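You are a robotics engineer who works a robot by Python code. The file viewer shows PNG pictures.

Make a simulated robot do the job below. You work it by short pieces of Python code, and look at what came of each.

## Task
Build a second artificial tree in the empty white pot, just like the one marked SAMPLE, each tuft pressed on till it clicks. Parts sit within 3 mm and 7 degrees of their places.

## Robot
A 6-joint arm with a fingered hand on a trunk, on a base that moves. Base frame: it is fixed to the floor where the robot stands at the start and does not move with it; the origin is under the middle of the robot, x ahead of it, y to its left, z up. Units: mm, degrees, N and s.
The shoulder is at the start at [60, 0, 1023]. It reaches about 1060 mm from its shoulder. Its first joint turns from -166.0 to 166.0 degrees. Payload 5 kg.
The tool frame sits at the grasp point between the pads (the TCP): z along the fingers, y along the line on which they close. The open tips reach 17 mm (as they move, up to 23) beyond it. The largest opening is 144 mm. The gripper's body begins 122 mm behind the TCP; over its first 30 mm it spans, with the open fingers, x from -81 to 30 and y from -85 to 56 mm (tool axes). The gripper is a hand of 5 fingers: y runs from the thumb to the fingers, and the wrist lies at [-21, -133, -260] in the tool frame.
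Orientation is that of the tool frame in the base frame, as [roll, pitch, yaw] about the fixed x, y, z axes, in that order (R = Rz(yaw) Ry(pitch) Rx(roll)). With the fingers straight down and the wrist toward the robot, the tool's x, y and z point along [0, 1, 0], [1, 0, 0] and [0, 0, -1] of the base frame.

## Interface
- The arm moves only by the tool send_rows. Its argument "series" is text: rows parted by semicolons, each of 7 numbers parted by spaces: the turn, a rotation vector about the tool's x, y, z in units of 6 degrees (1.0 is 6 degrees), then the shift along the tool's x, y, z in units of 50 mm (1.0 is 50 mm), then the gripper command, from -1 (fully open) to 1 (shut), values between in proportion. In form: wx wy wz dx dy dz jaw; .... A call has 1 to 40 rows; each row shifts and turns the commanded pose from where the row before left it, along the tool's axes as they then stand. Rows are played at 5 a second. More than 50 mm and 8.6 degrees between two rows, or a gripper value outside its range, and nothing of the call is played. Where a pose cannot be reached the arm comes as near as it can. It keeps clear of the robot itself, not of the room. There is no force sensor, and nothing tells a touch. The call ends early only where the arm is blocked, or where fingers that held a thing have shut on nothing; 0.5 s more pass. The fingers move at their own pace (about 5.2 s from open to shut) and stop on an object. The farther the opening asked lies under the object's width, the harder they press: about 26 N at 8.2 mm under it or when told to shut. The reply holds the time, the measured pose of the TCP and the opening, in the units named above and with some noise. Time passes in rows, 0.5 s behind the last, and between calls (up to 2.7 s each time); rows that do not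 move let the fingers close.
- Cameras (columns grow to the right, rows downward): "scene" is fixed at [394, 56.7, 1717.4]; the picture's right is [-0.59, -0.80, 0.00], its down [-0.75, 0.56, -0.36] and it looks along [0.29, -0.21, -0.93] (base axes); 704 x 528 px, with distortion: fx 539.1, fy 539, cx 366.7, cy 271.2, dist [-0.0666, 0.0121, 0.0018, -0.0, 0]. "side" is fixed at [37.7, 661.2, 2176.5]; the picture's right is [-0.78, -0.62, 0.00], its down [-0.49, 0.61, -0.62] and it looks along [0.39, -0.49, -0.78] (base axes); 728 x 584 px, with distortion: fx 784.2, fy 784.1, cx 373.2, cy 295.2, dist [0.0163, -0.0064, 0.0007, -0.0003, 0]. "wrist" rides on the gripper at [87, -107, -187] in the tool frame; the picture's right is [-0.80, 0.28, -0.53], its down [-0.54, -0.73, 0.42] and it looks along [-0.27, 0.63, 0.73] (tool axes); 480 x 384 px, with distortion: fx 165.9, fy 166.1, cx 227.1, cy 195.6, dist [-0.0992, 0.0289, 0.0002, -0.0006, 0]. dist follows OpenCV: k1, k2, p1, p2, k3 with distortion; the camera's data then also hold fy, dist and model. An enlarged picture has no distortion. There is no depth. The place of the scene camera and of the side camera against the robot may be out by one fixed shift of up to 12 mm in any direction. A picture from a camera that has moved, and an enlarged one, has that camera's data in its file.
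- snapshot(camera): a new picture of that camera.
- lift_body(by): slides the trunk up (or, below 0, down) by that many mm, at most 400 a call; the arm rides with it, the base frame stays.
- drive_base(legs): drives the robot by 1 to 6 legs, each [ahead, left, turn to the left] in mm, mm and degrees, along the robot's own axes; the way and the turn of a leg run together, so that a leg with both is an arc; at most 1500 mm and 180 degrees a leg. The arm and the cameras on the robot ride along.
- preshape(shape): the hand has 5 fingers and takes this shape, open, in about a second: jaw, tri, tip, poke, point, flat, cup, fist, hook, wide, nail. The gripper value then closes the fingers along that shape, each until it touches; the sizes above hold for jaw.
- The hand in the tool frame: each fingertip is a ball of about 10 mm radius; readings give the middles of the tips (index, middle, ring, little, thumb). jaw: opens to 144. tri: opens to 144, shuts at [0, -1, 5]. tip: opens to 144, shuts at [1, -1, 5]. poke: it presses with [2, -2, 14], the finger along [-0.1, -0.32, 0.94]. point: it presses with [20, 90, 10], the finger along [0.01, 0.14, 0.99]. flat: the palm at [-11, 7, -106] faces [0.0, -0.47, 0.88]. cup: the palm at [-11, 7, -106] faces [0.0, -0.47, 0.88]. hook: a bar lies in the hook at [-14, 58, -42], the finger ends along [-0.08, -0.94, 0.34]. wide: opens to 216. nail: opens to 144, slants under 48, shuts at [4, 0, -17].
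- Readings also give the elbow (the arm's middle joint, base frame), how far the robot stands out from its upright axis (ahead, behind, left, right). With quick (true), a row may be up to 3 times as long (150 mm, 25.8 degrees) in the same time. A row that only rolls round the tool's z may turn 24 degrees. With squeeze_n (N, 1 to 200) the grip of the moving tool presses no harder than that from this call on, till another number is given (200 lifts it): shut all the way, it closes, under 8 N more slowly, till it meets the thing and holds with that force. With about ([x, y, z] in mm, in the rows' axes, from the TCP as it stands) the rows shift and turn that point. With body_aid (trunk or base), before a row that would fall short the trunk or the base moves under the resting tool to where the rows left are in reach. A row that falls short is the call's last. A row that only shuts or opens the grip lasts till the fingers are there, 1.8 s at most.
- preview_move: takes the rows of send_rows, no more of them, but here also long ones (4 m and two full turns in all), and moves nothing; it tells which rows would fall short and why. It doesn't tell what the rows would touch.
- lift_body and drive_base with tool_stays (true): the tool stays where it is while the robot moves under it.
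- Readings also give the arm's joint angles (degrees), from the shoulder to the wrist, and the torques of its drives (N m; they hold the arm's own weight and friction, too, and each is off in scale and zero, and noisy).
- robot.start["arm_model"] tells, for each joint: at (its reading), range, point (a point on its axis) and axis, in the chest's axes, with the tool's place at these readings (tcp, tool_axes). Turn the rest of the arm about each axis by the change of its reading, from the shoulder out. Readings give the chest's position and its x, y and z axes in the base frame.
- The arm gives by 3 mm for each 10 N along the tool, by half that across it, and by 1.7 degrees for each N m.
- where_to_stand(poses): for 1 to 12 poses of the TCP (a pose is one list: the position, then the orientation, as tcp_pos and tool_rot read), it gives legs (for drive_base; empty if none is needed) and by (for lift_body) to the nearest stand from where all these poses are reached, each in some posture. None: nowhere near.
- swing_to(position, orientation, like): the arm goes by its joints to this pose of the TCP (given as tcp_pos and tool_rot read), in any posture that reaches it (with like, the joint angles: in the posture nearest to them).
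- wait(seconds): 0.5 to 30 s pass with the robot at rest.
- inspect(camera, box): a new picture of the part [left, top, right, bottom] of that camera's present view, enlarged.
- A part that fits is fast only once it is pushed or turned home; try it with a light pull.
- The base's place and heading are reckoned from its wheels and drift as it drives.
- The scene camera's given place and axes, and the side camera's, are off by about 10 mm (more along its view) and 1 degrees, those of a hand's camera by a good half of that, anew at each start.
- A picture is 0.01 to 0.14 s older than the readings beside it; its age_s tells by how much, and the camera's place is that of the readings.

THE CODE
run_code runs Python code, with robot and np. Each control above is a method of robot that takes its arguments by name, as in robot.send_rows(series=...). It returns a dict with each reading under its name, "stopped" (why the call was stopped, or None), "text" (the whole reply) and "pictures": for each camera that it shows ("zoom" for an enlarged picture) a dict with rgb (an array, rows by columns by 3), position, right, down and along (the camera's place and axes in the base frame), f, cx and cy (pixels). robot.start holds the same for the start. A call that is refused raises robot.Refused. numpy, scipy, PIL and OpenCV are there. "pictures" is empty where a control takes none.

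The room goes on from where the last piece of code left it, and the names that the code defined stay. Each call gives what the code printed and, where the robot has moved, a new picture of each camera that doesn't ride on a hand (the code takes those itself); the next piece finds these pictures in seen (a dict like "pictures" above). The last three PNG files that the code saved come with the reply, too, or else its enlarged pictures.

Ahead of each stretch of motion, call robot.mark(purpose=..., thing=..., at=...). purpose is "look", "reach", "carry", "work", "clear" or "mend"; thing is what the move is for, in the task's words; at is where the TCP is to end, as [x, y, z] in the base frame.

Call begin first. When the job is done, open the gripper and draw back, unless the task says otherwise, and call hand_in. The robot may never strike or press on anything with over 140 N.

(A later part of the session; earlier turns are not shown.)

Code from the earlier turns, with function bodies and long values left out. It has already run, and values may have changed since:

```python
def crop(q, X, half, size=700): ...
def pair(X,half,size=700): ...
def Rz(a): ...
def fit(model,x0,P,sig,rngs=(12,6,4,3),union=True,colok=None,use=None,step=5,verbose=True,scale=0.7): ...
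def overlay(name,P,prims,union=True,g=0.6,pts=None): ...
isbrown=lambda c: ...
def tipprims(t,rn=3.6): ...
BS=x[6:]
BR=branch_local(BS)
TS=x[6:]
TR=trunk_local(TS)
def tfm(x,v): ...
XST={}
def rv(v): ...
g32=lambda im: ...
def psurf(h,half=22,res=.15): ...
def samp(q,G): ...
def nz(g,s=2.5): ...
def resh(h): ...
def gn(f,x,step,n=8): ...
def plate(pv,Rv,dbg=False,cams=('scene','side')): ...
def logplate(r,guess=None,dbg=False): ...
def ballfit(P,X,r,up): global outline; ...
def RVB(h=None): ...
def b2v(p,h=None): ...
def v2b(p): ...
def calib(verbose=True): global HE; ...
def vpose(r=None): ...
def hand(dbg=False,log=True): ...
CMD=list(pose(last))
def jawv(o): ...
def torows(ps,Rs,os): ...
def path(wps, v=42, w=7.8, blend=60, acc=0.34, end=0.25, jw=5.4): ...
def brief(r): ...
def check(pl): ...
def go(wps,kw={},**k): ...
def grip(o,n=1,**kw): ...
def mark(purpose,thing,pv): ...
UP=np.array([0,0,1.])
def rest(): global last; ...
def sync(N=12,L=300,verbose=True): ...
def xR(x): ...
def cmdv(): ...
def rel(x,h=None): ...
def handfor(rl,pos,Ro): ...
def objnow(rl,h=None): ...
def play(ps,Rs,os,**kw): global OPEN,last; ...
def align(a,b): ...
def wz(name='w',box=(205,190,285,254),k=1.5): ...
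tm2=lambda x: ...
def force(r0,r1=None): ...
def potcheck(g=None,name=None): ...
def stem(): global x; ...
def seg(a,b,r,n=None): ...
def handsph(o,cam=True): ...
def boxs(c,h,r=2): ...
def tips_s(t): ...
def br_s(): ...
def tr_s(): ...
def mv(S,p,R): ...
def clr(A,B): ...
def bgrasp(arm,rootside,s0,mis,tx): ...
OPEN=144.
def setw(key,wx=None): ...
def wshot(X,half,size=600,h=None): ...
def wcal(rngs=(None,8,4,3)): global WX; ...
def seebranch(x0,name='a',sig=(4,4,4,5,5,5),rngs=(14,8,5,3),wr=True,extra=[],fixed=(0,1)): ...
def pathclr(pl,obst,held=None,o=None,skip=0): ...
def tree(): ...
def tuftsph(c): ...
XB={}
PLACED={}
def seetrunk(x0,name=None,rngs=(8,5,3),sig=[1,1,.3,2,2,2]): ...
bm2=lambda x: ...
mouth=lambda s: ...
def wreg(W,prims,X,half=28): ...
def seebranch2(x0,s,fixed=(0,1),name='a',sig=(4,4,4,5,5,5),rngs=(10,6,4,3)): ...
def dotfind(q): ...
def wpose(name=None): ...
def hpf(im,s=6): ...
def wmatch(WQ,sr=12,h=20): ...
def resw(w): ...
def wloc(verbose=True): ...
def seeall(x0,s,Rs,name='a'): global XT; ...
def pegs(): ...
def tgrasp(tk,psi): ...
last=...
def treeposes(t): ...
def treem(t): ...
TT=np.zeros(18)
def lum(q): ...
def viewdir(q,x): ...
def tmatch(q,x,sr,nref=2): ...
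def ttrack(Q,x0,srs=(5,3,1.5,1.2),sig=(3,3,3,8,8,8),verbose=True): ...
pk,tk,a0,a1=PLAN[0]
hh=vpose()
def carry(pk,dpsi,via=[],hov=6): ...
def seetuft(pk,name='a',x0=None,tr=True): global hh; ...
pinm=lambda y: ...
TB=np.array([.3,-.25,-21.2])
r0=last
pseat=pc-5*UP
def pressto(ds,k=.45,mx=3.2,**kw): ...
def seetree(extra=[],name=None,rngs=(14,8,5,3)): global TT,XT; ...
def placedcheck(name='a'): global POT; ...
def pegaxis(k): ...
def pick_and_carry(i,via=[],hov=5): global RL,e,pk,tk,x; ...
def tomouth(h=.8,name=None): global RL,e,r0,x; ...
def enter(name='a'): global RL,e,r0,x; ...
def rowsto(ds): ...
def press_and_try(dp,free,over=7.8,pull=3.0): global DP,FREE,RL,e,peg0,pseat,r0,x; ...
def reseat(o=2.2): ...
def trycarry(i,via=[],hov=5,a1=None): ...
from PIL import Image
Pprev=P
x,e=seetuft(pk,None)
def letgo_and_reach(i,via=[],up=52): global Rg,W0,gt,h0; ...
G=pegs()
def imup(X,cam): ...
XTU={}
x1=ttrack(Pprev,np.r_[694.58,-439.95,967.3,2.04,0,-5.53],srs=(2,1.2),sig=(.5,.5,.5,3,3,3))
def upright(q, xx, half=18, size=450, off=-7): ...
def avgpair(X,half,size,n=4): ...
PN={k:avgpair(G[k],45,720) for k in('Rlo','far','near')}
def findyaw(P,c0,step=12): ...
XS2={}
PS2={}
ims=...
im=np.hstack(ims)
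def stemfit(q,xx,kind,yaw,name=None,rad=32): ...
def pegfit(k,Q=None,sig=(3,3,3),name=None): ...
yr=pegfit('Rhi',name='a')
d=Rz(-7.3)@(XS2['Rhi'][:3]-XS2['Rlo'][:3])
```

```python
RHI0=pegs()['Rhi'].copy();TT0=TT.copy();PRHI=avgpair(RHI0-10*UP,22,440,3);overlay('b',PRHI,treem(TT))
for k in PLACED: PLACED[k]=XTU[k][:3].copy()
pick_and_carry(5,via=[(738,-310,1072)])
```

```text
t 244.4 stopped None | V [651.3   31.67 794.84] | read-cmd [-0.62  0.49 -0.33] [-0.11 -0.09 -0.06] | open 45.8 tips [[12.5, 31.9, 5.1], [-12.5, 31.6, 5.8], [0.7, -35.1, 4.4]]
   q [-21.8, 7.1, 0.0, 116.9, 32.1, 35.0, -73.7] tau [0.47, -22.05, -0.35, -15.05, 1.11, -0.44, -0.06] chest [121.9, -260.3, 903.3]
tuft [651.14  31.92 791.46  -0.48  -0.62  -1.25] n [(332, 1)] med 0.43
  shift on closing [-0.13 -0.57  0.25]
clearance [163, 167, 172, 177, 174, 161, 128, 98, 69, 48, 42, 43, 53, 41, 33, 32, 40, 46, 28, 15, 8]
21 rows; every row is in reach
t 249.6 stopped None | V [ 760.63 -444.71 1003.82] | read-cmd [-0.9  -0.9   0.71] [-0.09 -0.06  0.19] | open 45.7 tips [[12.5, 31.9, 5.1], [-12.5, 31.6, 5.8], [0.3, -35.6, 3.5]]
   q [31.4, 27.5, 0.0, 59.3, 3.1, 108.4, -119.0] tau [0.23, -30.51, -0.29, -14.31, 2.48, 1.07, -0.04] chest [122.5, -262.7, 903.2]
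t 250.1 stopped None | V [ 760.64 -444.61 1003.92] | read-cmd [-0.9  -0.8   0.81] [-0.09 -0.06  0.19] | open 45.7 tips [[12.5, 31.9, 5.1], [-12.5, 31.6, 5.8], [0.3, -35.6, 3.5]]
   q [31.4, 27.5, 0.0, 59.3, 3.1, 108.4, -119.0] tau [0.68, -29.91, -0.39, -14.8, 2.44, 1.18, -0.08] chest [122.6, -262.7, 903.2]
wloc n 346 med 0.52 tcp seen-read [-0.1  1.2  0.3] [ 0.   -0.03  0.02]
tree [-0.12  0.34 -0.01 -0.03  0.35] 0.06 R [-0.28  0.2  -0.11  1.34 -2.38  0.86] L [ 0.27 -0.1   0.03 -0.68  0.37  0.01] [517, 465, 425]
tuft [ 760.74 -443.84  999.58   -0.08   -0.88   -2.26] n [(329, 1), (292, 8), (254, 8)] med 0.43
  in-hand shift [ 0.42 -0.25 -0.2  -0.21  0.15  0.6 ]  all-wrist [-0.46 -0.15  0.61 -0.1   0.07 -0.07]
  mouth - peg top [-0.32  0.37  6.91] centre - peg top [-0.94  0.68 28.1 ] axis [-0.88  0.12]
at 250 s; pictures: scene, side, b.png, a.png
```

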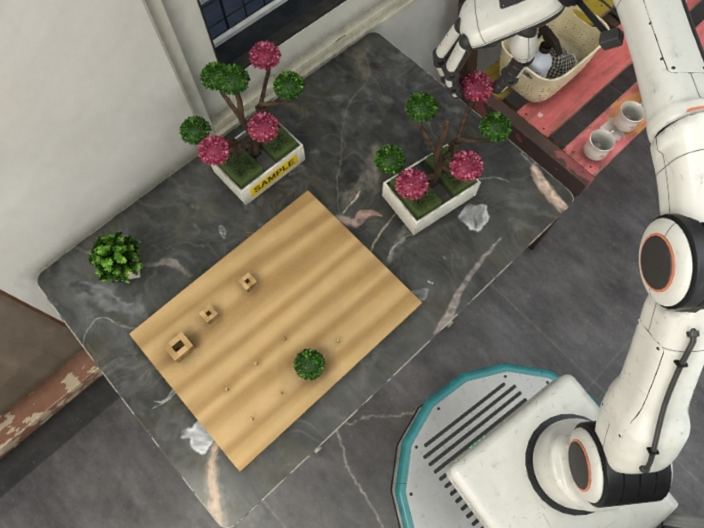

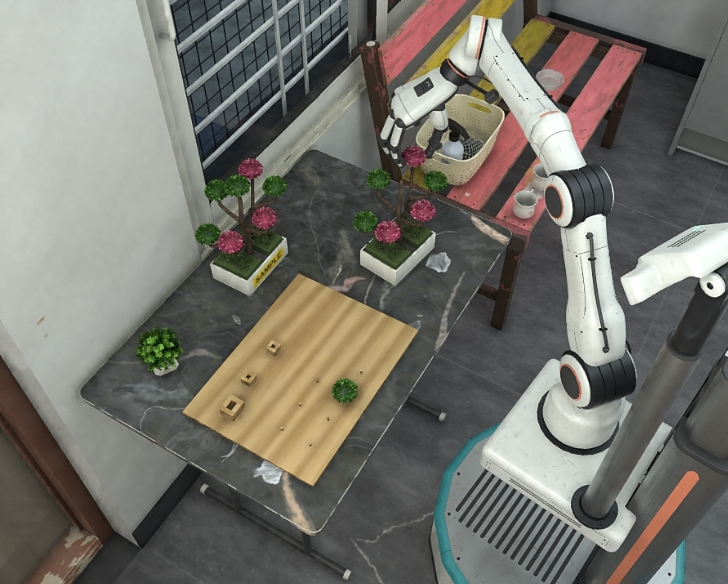

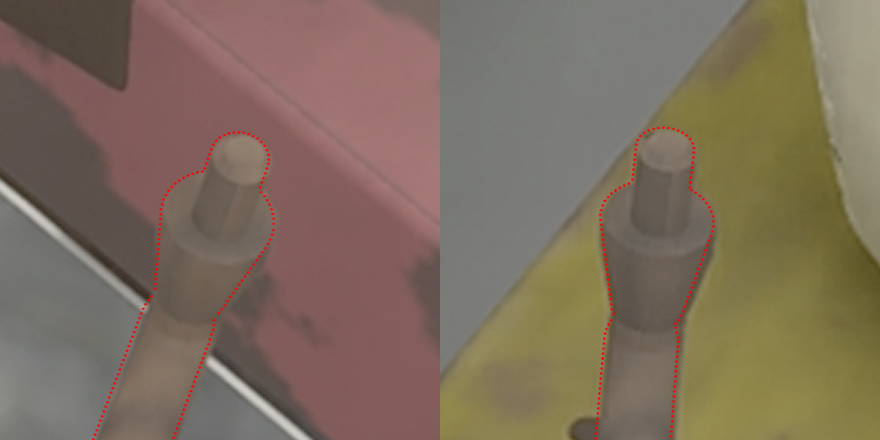

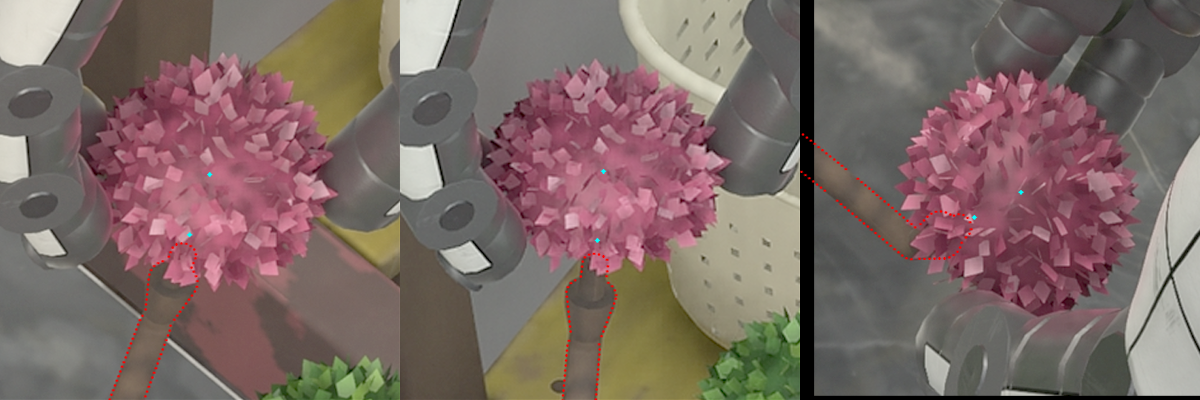

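```python
G=pegs();Wl=wshot(G['Rlo'],45,540,h=hh);Pl=pair(G['Rlo'],45,540)
xl=ttrack([Wl]+Pl,XTU['Rlo'],srs=(3,1.5,1.2),sig=(1,1,1,3,3,3));print('Rlo resid',tfm(xl,TB+9.85*UP)-G['Rlo'])
overlay('b',[Wl]+Pl,treem(TT),pts=[tfm(xl,TB),xl[:3]]);XTU['Rlo']=xl
e[:2]*=.5;tomouth(h=1.0,name='a')
if np.linalg.norm(e[:2])<1.3: enter()
```

```text
tuft [ 696.7  -439.68  965.53    1.39   -1.69   -5.09] n [(397, 8), (293, 7), (147, 7)] med 0.28
Rlo resid [0.35 0.34 1.12]
t 251.1 stopped None | V [ 759.43 -445.11  997.68] | read-cmd [-2.28 -1.12  0.47] [-0.09 -0.06  0.19] | open 45.7 tips [[12.5, 31.9, 5.1], [-12.5, 31.6, 5.8], [0.3, -35.6, 3.5]]
   q [31.4, 27.3, 0.0, 60.4, 3.6, 107.4, -119.1] tau [1.02, -30.63, -0.32, -14.56, 2.53, 1.09, -0.13] chest [122.5, -262.7, 903.2]
t 251.6 stopped None | V [ 759.43 -445.31  997.97] | read-cmd [-2.28 -1.32  0.77] [-0.09 -0.06  0.19] | open 45.7 tips [[12.5, 31.9, 5.1], [-12.5, 31.6, 5.8], [0.3, -35.6, 3.5]]
   q [31.4, 27.3, 0.0, 60.4, 3.6, 107.4, -119.1] tau [0.57, -30.13, -0.4, -14.85, 2.44, 1.17, -0.07] chest [122.5, -262.7, 903.2]
wloc n 346 med 0.61 tcp seen-read [0.8  1.93 0.85] [-0.01 -0.05  0.02]
tuft [ 760.48 -443.76  994.19    0.07   -0.93   -2.24] n [(365, 1), (286, 8), (248, 8)] med 0.43
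  in-hand shift [ 0.48  0.16 -0.62  0.13 -0.09  0.09]  all-wrist [-0.44 -0.12  0.62  0.03  0.06 -0.07]
  mouth - peg top [-0.56  0.51  1.52] centre - peg top [-1.2   0.75 22.71] axis [-0.93 -0.03]
t 252.4 stopped None | V [ 761.21 -443.94  991.72] | read-cmd [-1.07  0.58  0.55] [-0.03  0.03  0.19] | open 45.7 tips [[12.5, 31.9, 5.1], [-12.5, 31.6, 5.8], [0.3, -35.6, 3.5]]
   q [31.4, 27.5, 0.0, 61.0, 4.0, 106.6, -119.1] tau [0.36, -30.32, -0.4, -15.05, 2.43, 1.17, -0.05] chest [122.6, -262.7, 903.2]
t 252.9 stopped None | V [ 761.11 -443.94  991.92] | read-cmd [-1.17  0.58  0.75] [-0.09 -0.06  0.19] | open 45.7 tips [[12.5, 31.9, 5.1], [-12.5, 31.6, 5.8], [0.3, -35.6, 3.5]]
   q [31.4, 27.5, 0.0, 61.0, 4.0, 106.5, -119.1] tau [0.58, -30.63, -0.27, -14.5, 2.46, 1.11, -0.09] chest [122.5, -262.7, 903.2]
force [-0.16  0.11 -0.1 ]
wloc n 351 med 0.51 tcp seen-read [0.64 0.11 0.72] [ 0.01 -0.03  0.03]
tree [-0.08  0.3   0.09  0.06  0.29] 0.02 R [-0.18  0.19 -0.09  1.46 -2.56  0.97] L [ 0.26 -0.11  0.01 -0.8   0.3  -0.16] [511, 470, 404]
tuft [ 761.94 -444.22  988.05    0.09   -0.84   -2.22] n [(327, 1), (288, 8), (255, 8)] med 0.41
  in-hand shift [ 0.39  0.11 -0.57 -0.01 -0.01  0.06]  all-wrist [-0.44 -0.12  0.6   0.01  0.08 -0.05]
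  mouth - peg top [ 0.61  0.53 -4.38] centre - peg top [ 0.01  0.77 16.81] axis [-0.84 -0.05]
at 253 s; pictures: scene, side, b.png, a.png
```

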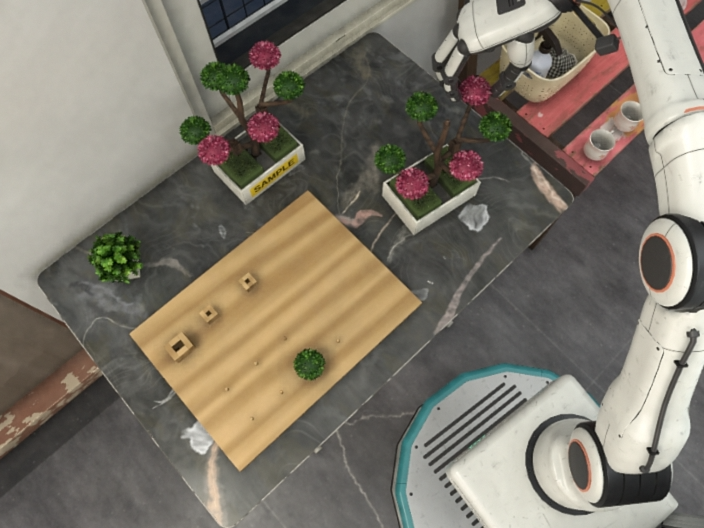

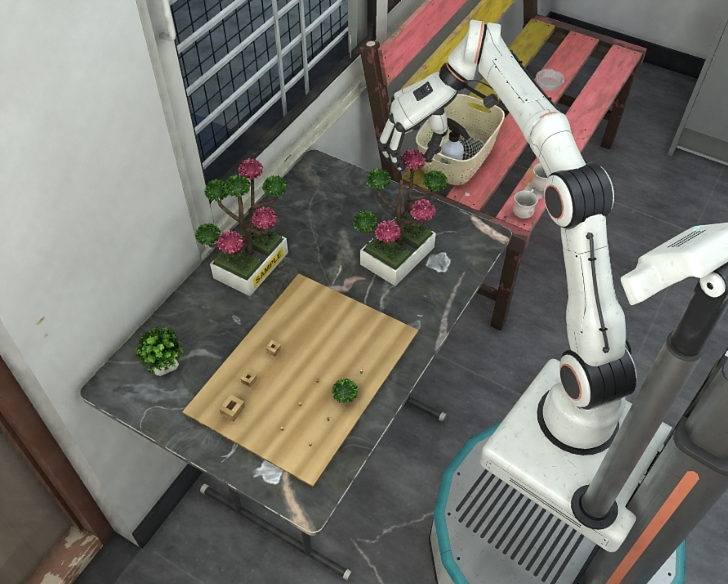

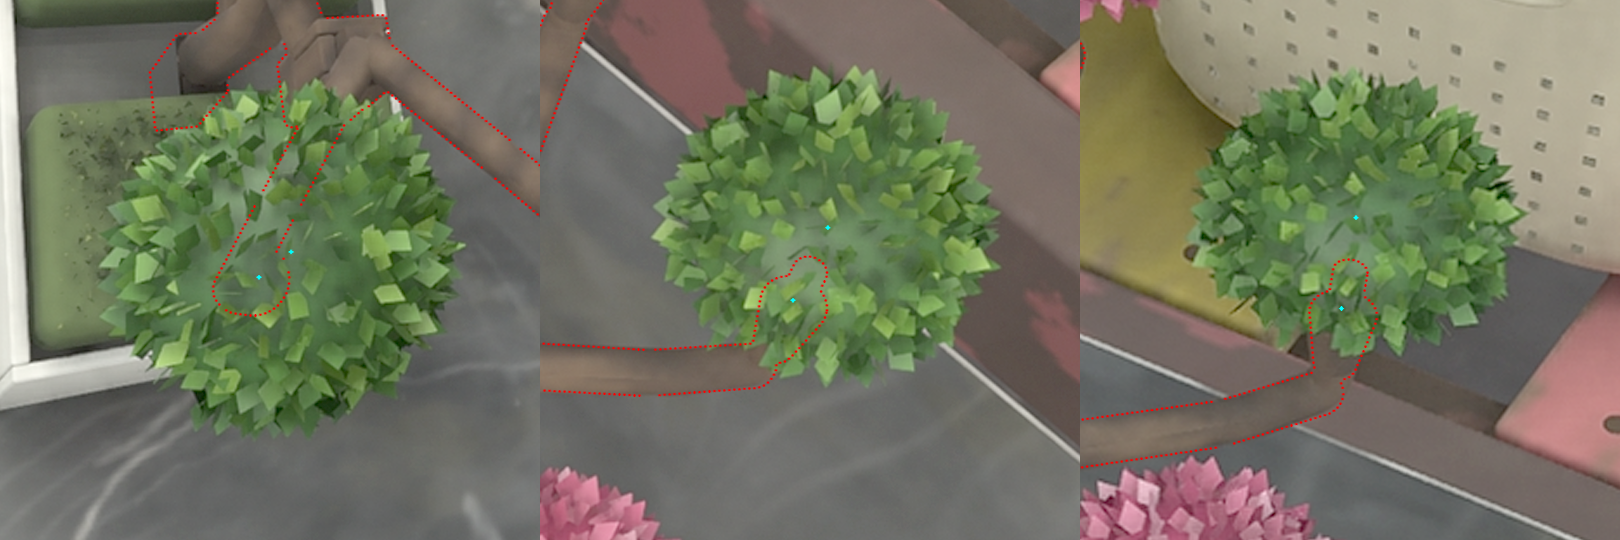

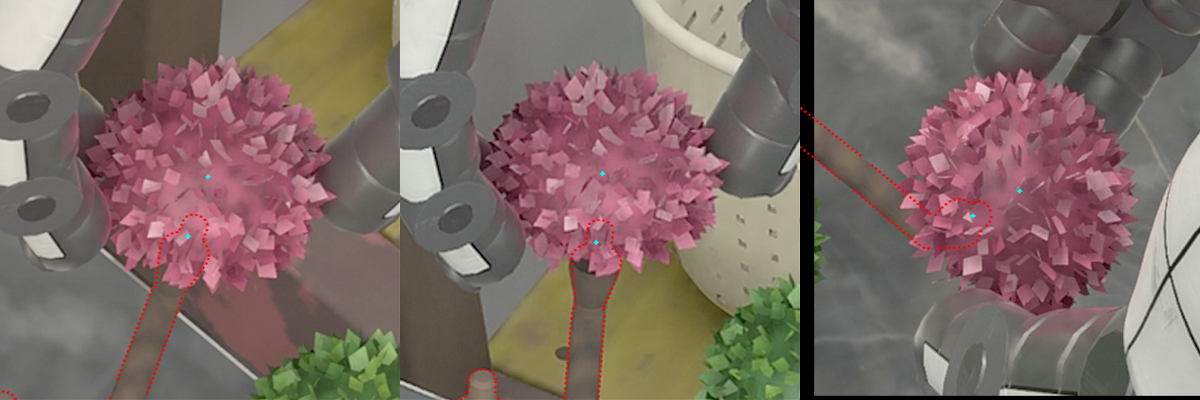

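```python
def rowsrot(ds,ws):
    Rs=[RVB().T@rv(np.radians(np.r_[w,0]))@Rseat for w in ws]
    play([v2b(pseat+np.array(d,float)) for d in ds],Rs,[OPEN]*len(ds));f=force(r0);print('force',f);return f
pc,Rseat=cmdv();assert np.allclose(RVB().T@Rseat,CMD[1],atol=1e-6)
r0=last;peg0=pegs()[pk];pseat=pc-(e[2]+9.6)*UP;RL=rel(x,hh)
DP=dp=np.array([7.9,-5.7,-5.2]);w1=np.array([3.2,3.2]);d2=np.array([2.2,-.4,-1.15]);w2=np.array([1.2,.85])
Rend=rv(np.radians(np.r_[w1,0]))@Rseat
print('clear at depth',clr(mv(handsph(45),pseat-7*UP,Rseat),tree()))
f=rowsrot([2.5*UP,dp*.3+.3*UP,dp*.7-1*UP,dp-2.7*UP,dp-5*UP,dp-7.3*UP,dp-7.3*UP],[w1*a for a in(0,.2,.6,1,1,1,1)])
if f[2]<10: f=rowsrot([dp-(7.3+min(3.,(12-f[2])*.65))*UP]*2,[w1]*2)
rowsrot([dp-4*UP,dp-.5*UP,(dp+d2)/2+1*UP,d2+2.2*UP,d2+4*UP],[w1,w1,(w1+w2)/2,w2,w2]);rest();print('force',force(r0))
TT[8:10]=[1.3,0];FREE=[(7,3)];x,e=seetuft(pk);FREE=[];print('peg moved',pegs()[pk]-peg0)
G=pegs();Wl=wshot(G['Rlo'],45,540,h=hh);Pl=pair(G['Rlo'],45,540)
xl=ttrack([Wl]+Pl,np.r_[G['Rlo']+12*UP,XB['R'][3:5],-5],sig=(2,2,2,3,3,3));print('Rlo resid',tfm(xl,TB+9.85*UP)-G['Rlo'],'hi-lo',xR(XB['R']).T@(x[:3]-xl[:3]))
```

```text
clear at depth 14.649458118841807
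t 254.5 stopped None | V [ 767.58 -453.01  977.35] | read-cmd [-2.61 -2.83  3.91] [-0.16 -0.22  0.05] | open 46.2 tips [[12.4, 30.9, 5.1], [-12.5, 31.6, 5.8], [0.3, -35.6, 3.5]]
   q [32.0, 33.1, 0.0, 55.0, 2.3, 112.0, -119.3] tau [-0.66, -27.17, -0.49, -10.47, 1.7, 1.25, -0.12] chest [122.3, -262.9, 903.3]
force [ 1.98 -2.56  7.33]
t 255.1 stopped None | V [ 769.56 -452.23  976.25] | read-cmd [-0.61 -2.04  5.84] [-0.04 -0.06 -0.05] | open 46.1 tips [[12.4, 30.9, 5.1], [-12.5, 30.4, 4.3], [-0.6, -35.1, 4.4]]
   q [32.0, 33.7, 0.0, 54.4, 2.2, 112.4, -119.3] tau [-1.6, -25.47, -0.38, -10.11, 1.56, 1.55, -0.11] chest [122.3, -263.0, 903.3]
force [ 2.79 -4.12  9.49]
t 256.5 stopped None | V [ 763.17 -446.13  988.95] | read-cmd [-1.3  -1.23  0.13] [-0.07  0.06  0.08] | open 45.7 tips [[12.9, 31.4, 4.6], [-12.5, 30.4, 4.3], [1.4, -34.6, 4.0]]
   q [31.7, 29.1, 0.0, 59.2, 3.6, 108.5, -119.3] tau [0.9, -30.66, -0.3, -15.1, 2.54, 1.35, -0.12] chest [122.6, -262.7, 903.2]
force [ 0.57  0.01 -0.95]
t 257.0 stopped None | V [ 762.97 -446.33  989.05] | read-cmd [-1.5  -1.43  0.23] [-0.07  0.06  0.08] | open 45.7 tips [[12.9, 31.4, 4.6], [-12.5, 30.4, 4.3], [1.4, -34.6, 4.0]]
   q [31.7, 29.1, 0.0, 59.2, 3.6, 108.6, -119.3] tau [0.55, -30.81, -0.42, -15.0, 2.51, 1.29, -0.06] chest [122.6, -262.7, 903.2]
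force [ 0.5  -0.15 -0.69]
wloc n 323 med 0.52 tcp seen-read [-0.17  0.53  0.65] [ 0.05 -0.04  0.05]
tree [-0.1  -0.08 -0.    0.41 -0.85] 0.07 R [-0.19 -0.09  2.47  1.06 -0.92  0.14] L [ 0.2  -0.18 -0.01 -1.01  0.41 -0.14] [508, 469, 377]
tuft [ 762.   -446.06  985.35    2.09    0.15   -3.75] n [(321, 1), (267, 8), (243, 10)] med 0.43
  in-hand shift [-0.51  0.18 -0.36  0.86 -0.02 -1.32]  all-wrist [-0.41 -0.16  0.63 -0.07  0.01 -0.11]
  mouth - peg top [-0.    0.44 -9.09] centre - peg top [-0.28 -0.07 12.1 ] axis [ 0.01 -2.1 ]
peg moved [ 0.34 -1.    2.02]
tuft [ 697.12 -439.55  969.09    1.7    -0.08   -6.63] n [(387, 11), (296, 7), (267, 9)] med 0.31
Rlo resid [ 0.25 -0.06  0.73] hi-lo [65.18 -4.44 15.77]
at 257 s; pictures: scene, side, a.png
```

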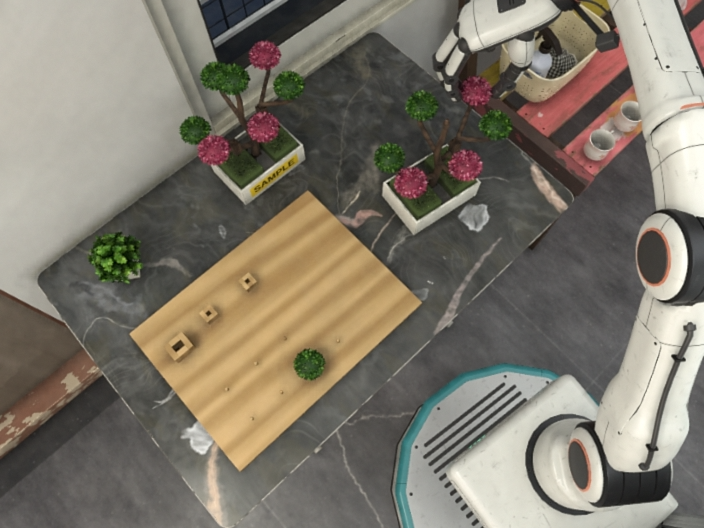

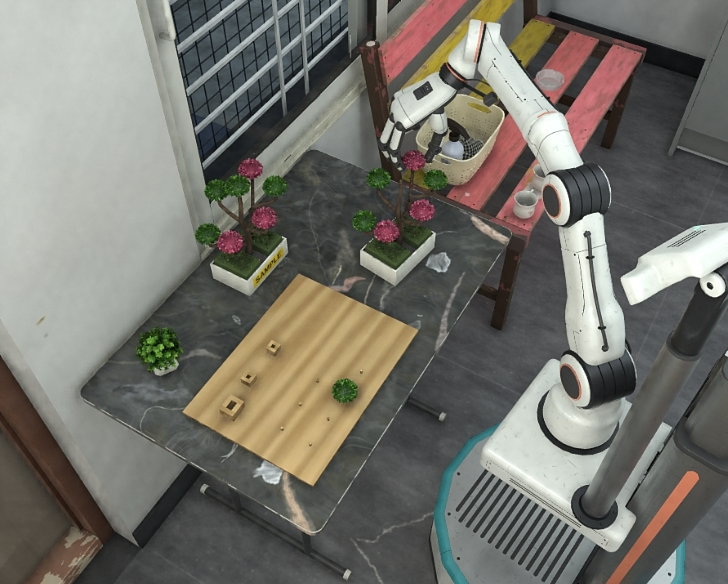

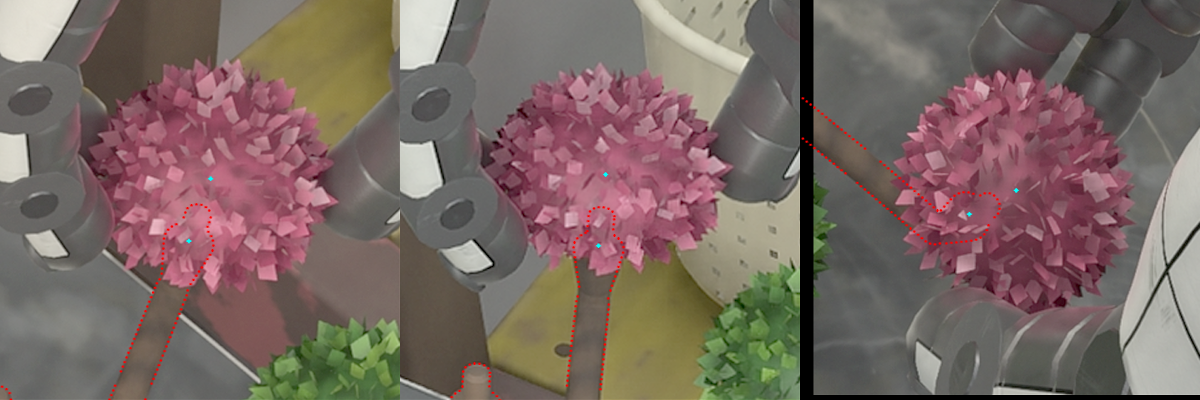

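```python
rowsrot([d2+2.3*UP,d2+.8*UP,d2-.2*UP],[w2]*3)
DP=np.r_[d2[:2],0];XTU['Rhi']=x-[0,0,2.5,0,0,0];PLACED['Rlo']=xl[:3]-2.5*UP
letgo_and_reach(6,via=[(738,-330,1072)],up=78); placedcheck()
```

```text
t 257.7 stopped None | V [ 762.77 -445.54  985.68] | read-cmd [-1.71 -0.64  1.07] [-0.07  0.06  0.08] | open 45.9 tips [[12.9, 31.4, 4.6], [-12.5, 30.4, 4.3], [1.4, -34.6, 4.0]]
   q [31.6, 29.0, 0.0, 59.9, 3.9, 107.9, -119.3] tau [-0.19, -29.69, -0.44, -14.33, 2.36, 1.42, -0.04] chest [122.5, -262.8, 903.3]
force [ 0.88 -1.18  1.27]
t 259.2 stopped None | V [ 762.67 -445.24  985.18] | read-cmd [-1.81 -0.34  0.57] [-0.02  0.14  0.08] | open 61.7 tips [[12.3, 40.8, 5.7], [-13.6, 41.2, 5.5], [1.0, -42.5, 4.2]]
   q [31.6, 29.0, 0.0, 60.0, 3.9, 107.9, -119.3] tau [0.54, -30.79, -0.34, -14.59, 2.49, 1.21, -0.1] chest [122.6, -262.7, 903.2]
clearance [2, 5, 22, 44, 54, 46, 45, 56, 53, 52, 57, 78, 107, 133, 111, 84, 52, 27, 11, 4, 3]
21 rows; every row is in reach
t 264.5 stopped None | V [583.35  22.36 794.91] | read-cmd [-0.79 -0.26 -1.07] [-0.13 -0.09  0.14] | open 61.0 tips [[12.6, 41.1, 5.8], [-13.6, 41.2, 5.5], [-0.1, -41.8, 3.9]]
   q [-25.7, -3.9, 0.0, 129.5, 30.0, 28.2, -61.9] tau [0.79, -16.55, -0.38, -14.88, 0.93, -0.78, -0.12] chest [122.5, -260.0, 903.3]
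t 265.0 stopped None | V [583.26  22.36 795.01] | read-cmd [-0.89 -0.26 -0.97] [-0.13 -0.09  0.14] | open 61.0 tips [[12.6, 41.1, 5.8], [-13.6, 41.2, 5.5], [-0.1, -41.8, 3.9]]
   q [-25.7, -3.9, 0.0, 129.5, 30.0, 28.2, -61.8] tau [0.48, -17.08, -0.34, -14.88, 0.85, -0.88, -0.07] chest [122.5, -260.0, 903.3]
wloc n 194 med 0.45 tcp seen-read [0.79 0.4  1.05] [ 0.08 -0.04  0.01]
grip error [-0.22 -0.41  0.41]
tuft [584.49  23.6  791.17   0.19  -0.09   0.13] n [(348, 0)] med 0.23
  undisturbed? [-0.04 -0.07  0.  ]
pot [ 731.77 -357.41  762.79    0.04    0.01   -0.89] moved [ 3.86  3.3   0.08  0.04  0.01 -1.01]
tree [ 0.12  0.18  0.    0.01 -0.33] -0.04 R [-0.07 -0.21  0.03 -1.08 -1.24  0.9 ] L [-0.01 -0.02 -0.01 -0.53  0.08  0.1 ] [510, 467]
Llo centre - peg [-0.08  0.74 12.51]
Lhi centre - peg [ 0.11  0.44 12.39]
near centre - peg [-0.19  0.07 12.31]
Rlo centre - peg [ 0.63  0.16 14.36]
far centre - peg [-0.36  0.2  12.33]
Rhi centre - peg [ 0.48  0.41 12.77]
at 265 s; pictures: scene, side, a.png
```

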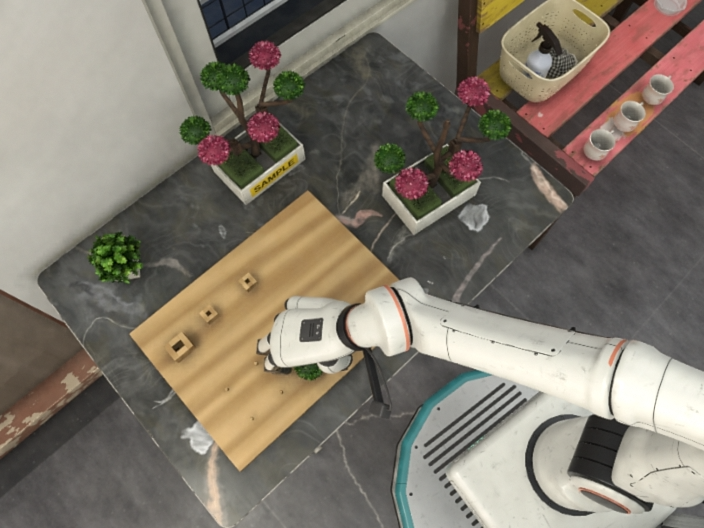

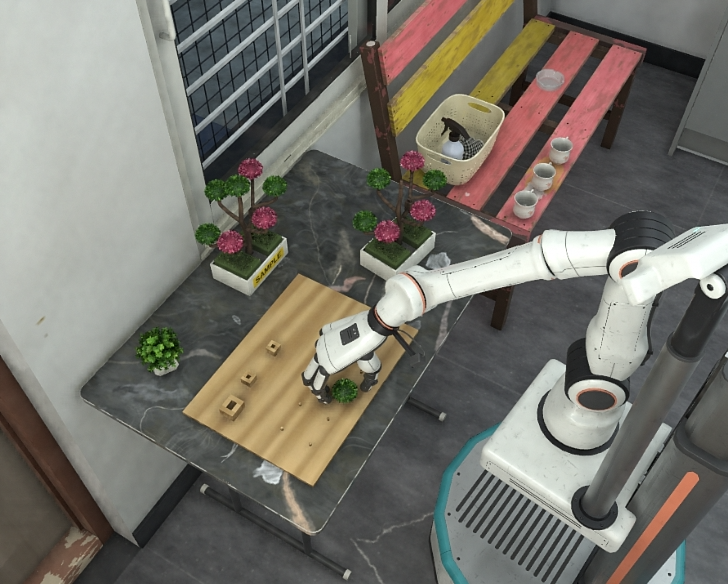

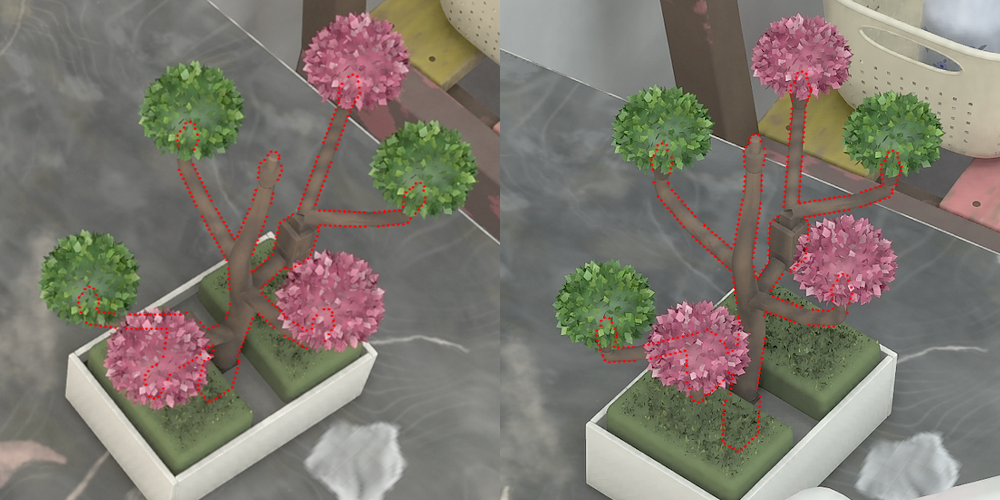

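```python
TT[8:11]=[1.2,-.4,.5];XT,XB['R'],XB['L']=treeposes(TT)
for via in ([],): trycarry(6,via)
```

```text
[] ph [ 731.55 -357.43 1039.22]
clearance [196, 198, 201, 203, 192, 164, 138, 117, 92, 66, 50, 47, 52, 61, 55, 42, 27, 15, 8]
19 rows; every row is in reach
seated clr [np.float64(23.7), np.float64(20.5), np.float64(23.6), np.float64(20.4)]
at 265 s; pictures: scene, side
```

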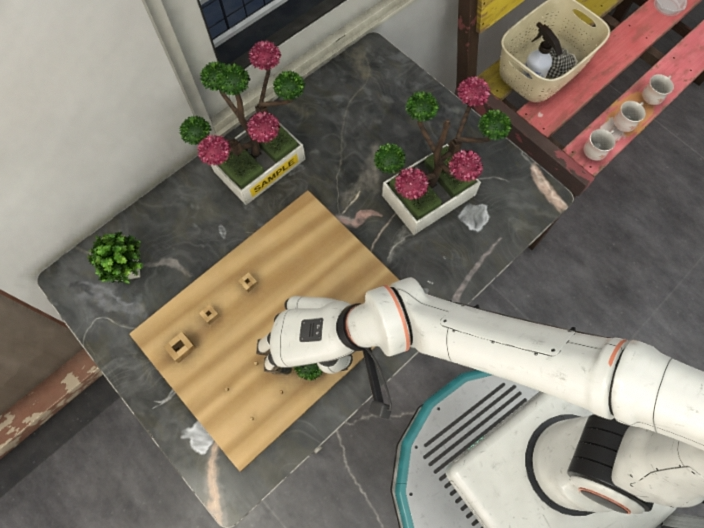

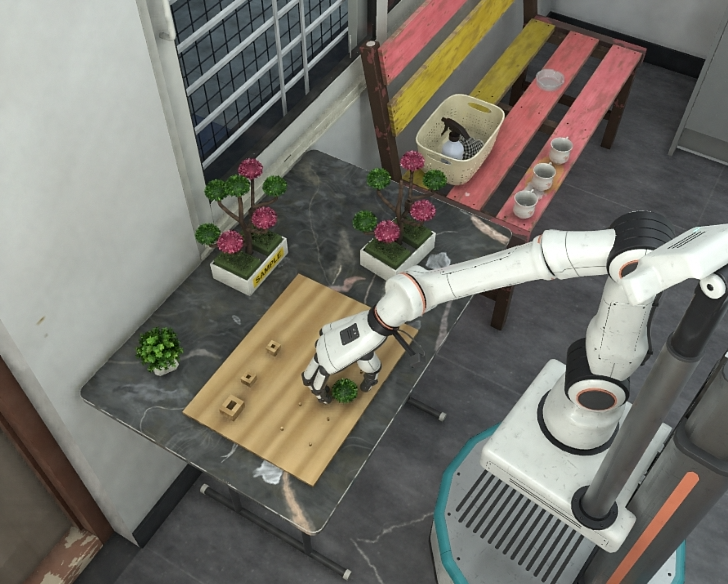

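```python
pick_and_carry(6)
```

```text
t 266.5 stopped None | V [583.36  22.85 795.21] | read-cmd [-0.89 -0.22 -1.19] [-0.13 -0.09  0.14] | open 46.5 tips [[13.3, 33.1, 6.0], [-11.6, 34.4, 4.8], [-0.8, -34.8, 3.1]]
   q [-25.8, -3.9, 0.0, 129.4, 29.8, 28.2, -61.6] tau [0.28, -16.73, -0.44, -15.23, 0.89, -0.87, -0.07] chest [122.5, -260.1, 903.3]
tuft [584.78  24.18 791.4   -0.71   0.03   1.92] n [(371, 1)] med 0.34
  shift on closing [0.25 0.51 0.23]
clearance [197, 199, 201, 204, 192, 163, 137, 117, 92, 66, 50, 48, 52, 61, 55, 42, 27, 15, 8]
19 rows; every row is in reach
t 271.2 stopped None | V [ 730.47 -359.48 1038.86] | read-cmd [-0.85 -1.49 -0.13] [-0.16  0.17  0.  ] | open 46.1 tips [[13.1, 34.1, 5.9], [-12.3, 32.7, 5.6], [0.7, -32.9, 4.0]]
   q [25.2, 15.5, 0.0, 71.0, 4.4, 103.8, -111.0] tau [0.48, -25.64, -0.28, -14.84, 2.4, 0.9, -0.08] chest [122.8, -261.8, 904.0]
t 271.7 stopped None | V [ 730.47 -358.88 1040.34] | read-cmd [-0.85 -0.89  1.37] [-0.16  0.17  0.  ] | open 46.1 tips [[13.1, 34.1, 5.9], [-12.3, 32.7, 5.6], [0.7, -32.9, 4.0]]
   q [25.1, 15.3, 0.0, 71.2, 4.4, 103.7, -111.0] tau [0.19, -25.22, -0.44, -14.93, 2.44, 0.87, -0.05] chest [122.7, -261.8, 904.0]
wloc n 384 med 0.56 tcp seen-read [-1.72  1.03  0.4 ] [ 0.02 -0.2  -0.08]
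tree [ 0.11  0.2  -0.03 -0.01 -0.39] -0.01 R [-0.3  -0.06 -0.06  0.79  1.32  0.39] L [ 0.27 -0.05  0.03 -0.67  0.14  0.22] [440, 467, 347]
tuft [ 728.79 -356.51 1035.93   -0.13   -0.01    3.76] n [(323, 0), (283, 6), (148, 5)] med 0.37
  in-hand shift [-0.27  0.41 -0.16  0.09 -0.02 -1.07]  all-wrist [-0.28 -0.11  0.41 -0.07  0.02 -0.09]
  mouth - peg top [-2.98  0.28  6.97] centre - peg top [-3.3   0.55 28.17] axis [-0.02  0.13]
at 272 s; pictures: scene, side, a.png
```

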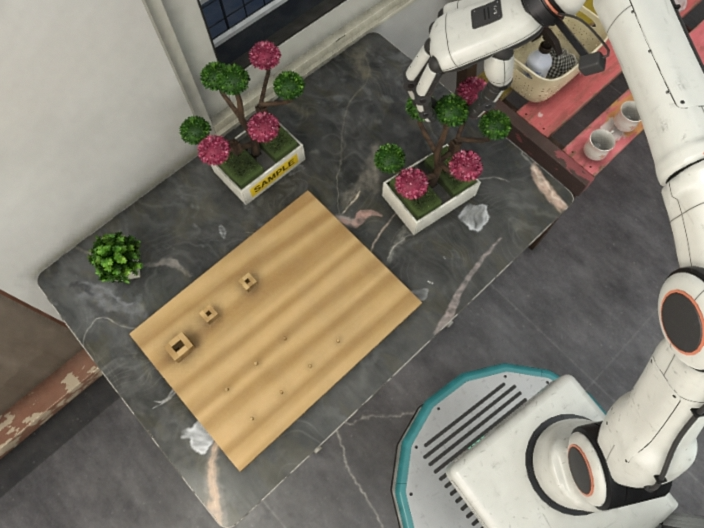

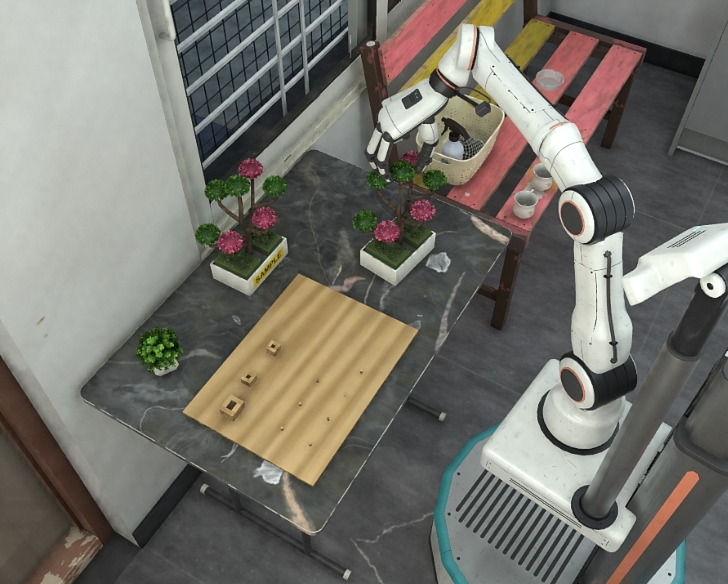

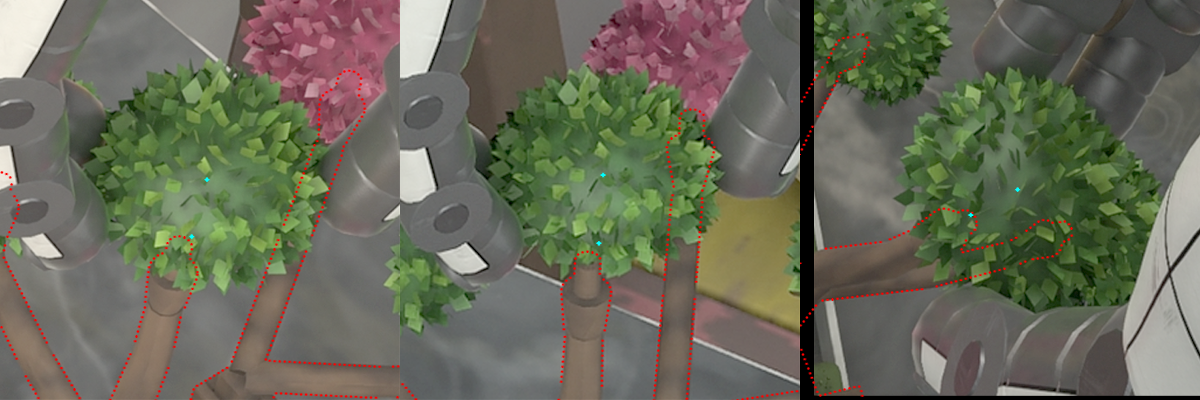

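```python
e[:2]*=.62;tomouth(h=1.0,name='a')
if np.linalg.norm(e[:2])<1.3: e[:2]*=.7;enter()
```

```text
t 272.5 stopped None | V [ 732.34 -359.3  1034.09] | read-cmd [-0.82 -1.14  1.1 ] [-0.1   0.25  0.  ] | open 46.1 tips [[13.1, 34.1, 5.9], [-12.3, 32.7, 5.6], [0.7, -32.9, 4.0]]
   q [25.0, 15.7, 0.0, 71.6, 4.8, 102.9, -111.0] tau [0.4, -25.63, -0.37, -14.87, 2.46, 0.85, -0.04] chest [122.8, -261.8, 904.0]
t 273.0 stopped None | V [ 732.34 -359.4  1034.19] | read-cmd [-0.82 -1.24  1.2 ] [-0.1   0.25  0.  ] | open 46.1 tips [[13.1, 34.1, 5.9], [-12.3, 32.7, 5.6], [0.7, -32.9, 4.0]]
   q [25.0, 15.7, 0.0, 71.6, 4.8, 102.9, -111.0] tau [0.65, -26.1, -0.34, -14.78, 2.44, 0.9, -0.09] chest [122.8, -261.8, 904.0]
wloc n 387 med 0.51 tcp seen-read [-0.42  1.39  0.53] [-0.04 -0.24 -0.06]
tuft [ 732.07 -356.58 1029.89   -0.03   -0.09    3.8 ] n [(361, 0), (283, 6), (141, 5)] med 0.38
  in-hand shift [ 0.33  0.13 -0.36  0.01 -0.11  0.06]  all-wrist [-0.21 -0.06  0.35  0.07 -0.01 -0.05]
  mouth - peg top [0.32 0.24 0.94] centre - peg top [-0.03  0.48 22.14] axis [-0.09  0.03]
t 273.9 stopped None | V [ 732.13 -359.7  1028.74] | read-cmd [-0.81 -1.38  1.18] [-0.1   0.25  0.  ] | open 46.1 tips [[13.1, 34.1, 5.9], [-12.3, 32.7, 5.6], [0.7, -32.9, 4.0]]
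   q [25.0, 15.5, 0.0, 72.6, 5.3, 101.9, -111.0] tau [0.52, -25.92, -0.33, -14.89, 2.52, 0.86, -0.11] chest [122.8, -261.8, 904.0]
t 274.4 stopped None | V [ 732.13 -359.7  1028.94] | read-cmd [-0.81 -1.38  1.38] [-0.16  0.17  0.  ] | open 46.1 tips [[13.1, 34.1, 5.9], [-12.3, 32.7, 5.6], [0.7, -32.9, 4.0]]
   q [25.0, 15.5, 0.0, 72.6, 5.3, 101.8, -111.1] tau [0.53, -25.93, -0.34, -14.97, 2.42, 0.91, -0.04] chest [122.8, -261.8, 904.0]
force [ 0.1  -0.09  0.05]
wloc n 383 med 0.6 tcp seen-read [-0.13  1.68 -0.45] [ 0.03 -0.16 -0.06]
tree [ 0.19  0.24 -0.05  0.06 -0.32] -0.02 R [-0.37  0.1  -0.14  1.06  0.59  0.64] L [ 0.27 -0.08  0.02 -0.36  0.04  0.13] [429, 453, 347]
tuft [ 732.12 -356.6  1023.69   -0.01   -0.05    3.82] n [(326, 0), (274, 6), (145, 5)] med 0.38
  in-hand shift [ 0.22  0.06 -0.35 -0.07 -0.    0.04]  all-wrist [-0.25 -0.06  0.37  0.09  0.05 -0.03]
  mouth - peg top [-0.02  0.11 -5.26] centre - peg top [-0.35  0.34 15.94] axis [-0.05  0.  ]
at 274 s; pictures: scene, side, a.png
```

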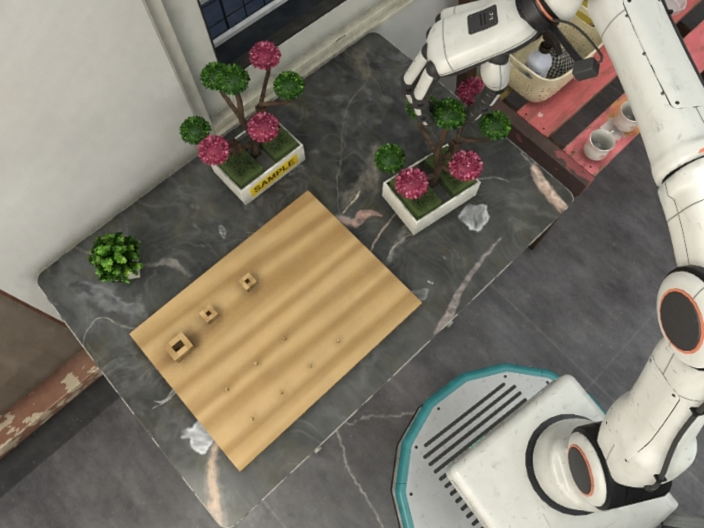

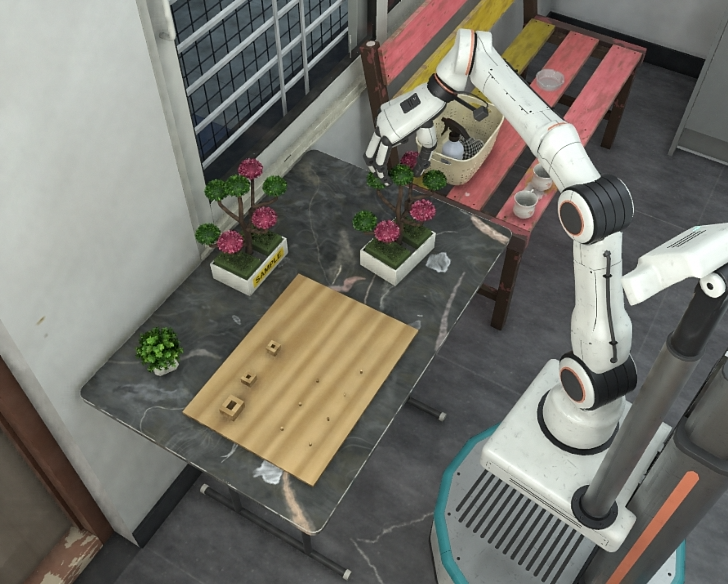

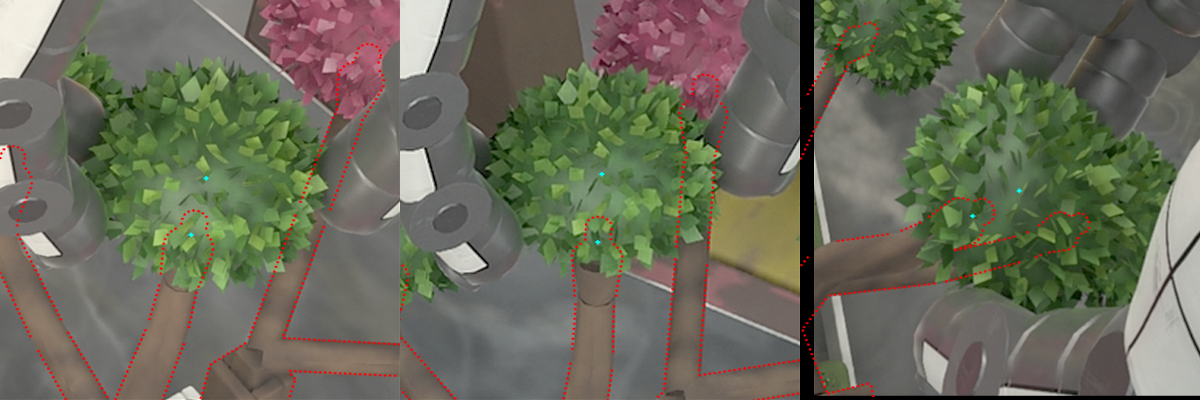

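```python
press_and_try([0.3,0,0],[(17,2.5)],over=7.3,pull=3.5)
```

```text
t 275.9 stopped None | V [ 731.13 -358.51 1023.29] | read-cmd [-2.14 -0.19  7.43] [-0.18 -0.19 -0.1 ] | open 46.4 tips [[12.4, 33.5, 6.2], [-12.6, 34.2, 4.9], [0.7, -32.9, 4.0]]
   q [25.0, 15.2, 0.0, 73.9, 6.0, 100.7, -111.2] tau [0.53, -19.37, -0.38, -10.86, 0.94, 0.29, -0.26] chest [122.3, -261.8, 904.2]
force [-0.21 -0.08 10.98]
t 277.0 stopped None | V [ 732.43 -358.32 1026.86] | read-cmd [-0.7   0.02  0.13] [-0.06 -0.03  0.  ] | open 46.1 tips [[12.4, 33.5, 6.2], [-11.6, 33.9, 6.0], [0.7, -32.9, 4.0]]
   q [25.1, 15.4, 0.0, 73.0, 5.5, 101.6, -111.1] tau [0.5, -25.78, -0.4, -15.58, 2.49, 1.04, -0.01] chest [122.8, -261.8, 904.0]
force [ 0.24 -0.13 -0.56]
t 277.5 stopped None | V [ 732.53 -358.22 1026.76] | read-cmd [-0.6   0.12  0.03] [-0.06 -0.03  0.  ] | open 46.1 tips [[12.4, 33.5, 6.2], [-11.6, 33.9, 6.0], [0.7, -32.9, 4.0]]
   q [25.1, 15.4, 0.0, 73.0, 5.5, 101.6, -111.1] tau [0.47, -26.38, -0.44, -15.41, 2.56, 1.01, -0.05] chest [122.9, -261.8, 904.0]
force [ 0.   -0.08 -0.91]
wloc n 370 med 0.56 tcp seen-read [-1.06  0.13  0.52] [-0.06  0.01 -0.06]
tree [-0.18  0.03 -0.17  0.11 -0.77] 2.71 R [-0.36  0.08 -0.12  1.1   0.46  0.61] L [ 0.3  -0.09  0.02 -0.7  -0.06  0.24] [411, 445, 345]
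tuft [ 731.79 -356.37 1022.14   -0.17    0.07    3.36] n [(364, 1), (290, 6), (143, 5)] med 0.46
  in-hand shift [ 0.37  0.35 -0.72 -0.31  0.31 -0.36]  all-wrist [-0.17 -0.06  0.39  0.13 -0.16 -0.09]
  mouth - peg top [-0.2   0.01 -9.53] centre - peg top [-0.49  0.31 11.67] axis [0.06 0.18]
peg moved [-0.19  0.27  2.72]
at 278 s; pictures: scene, side, a.png
```

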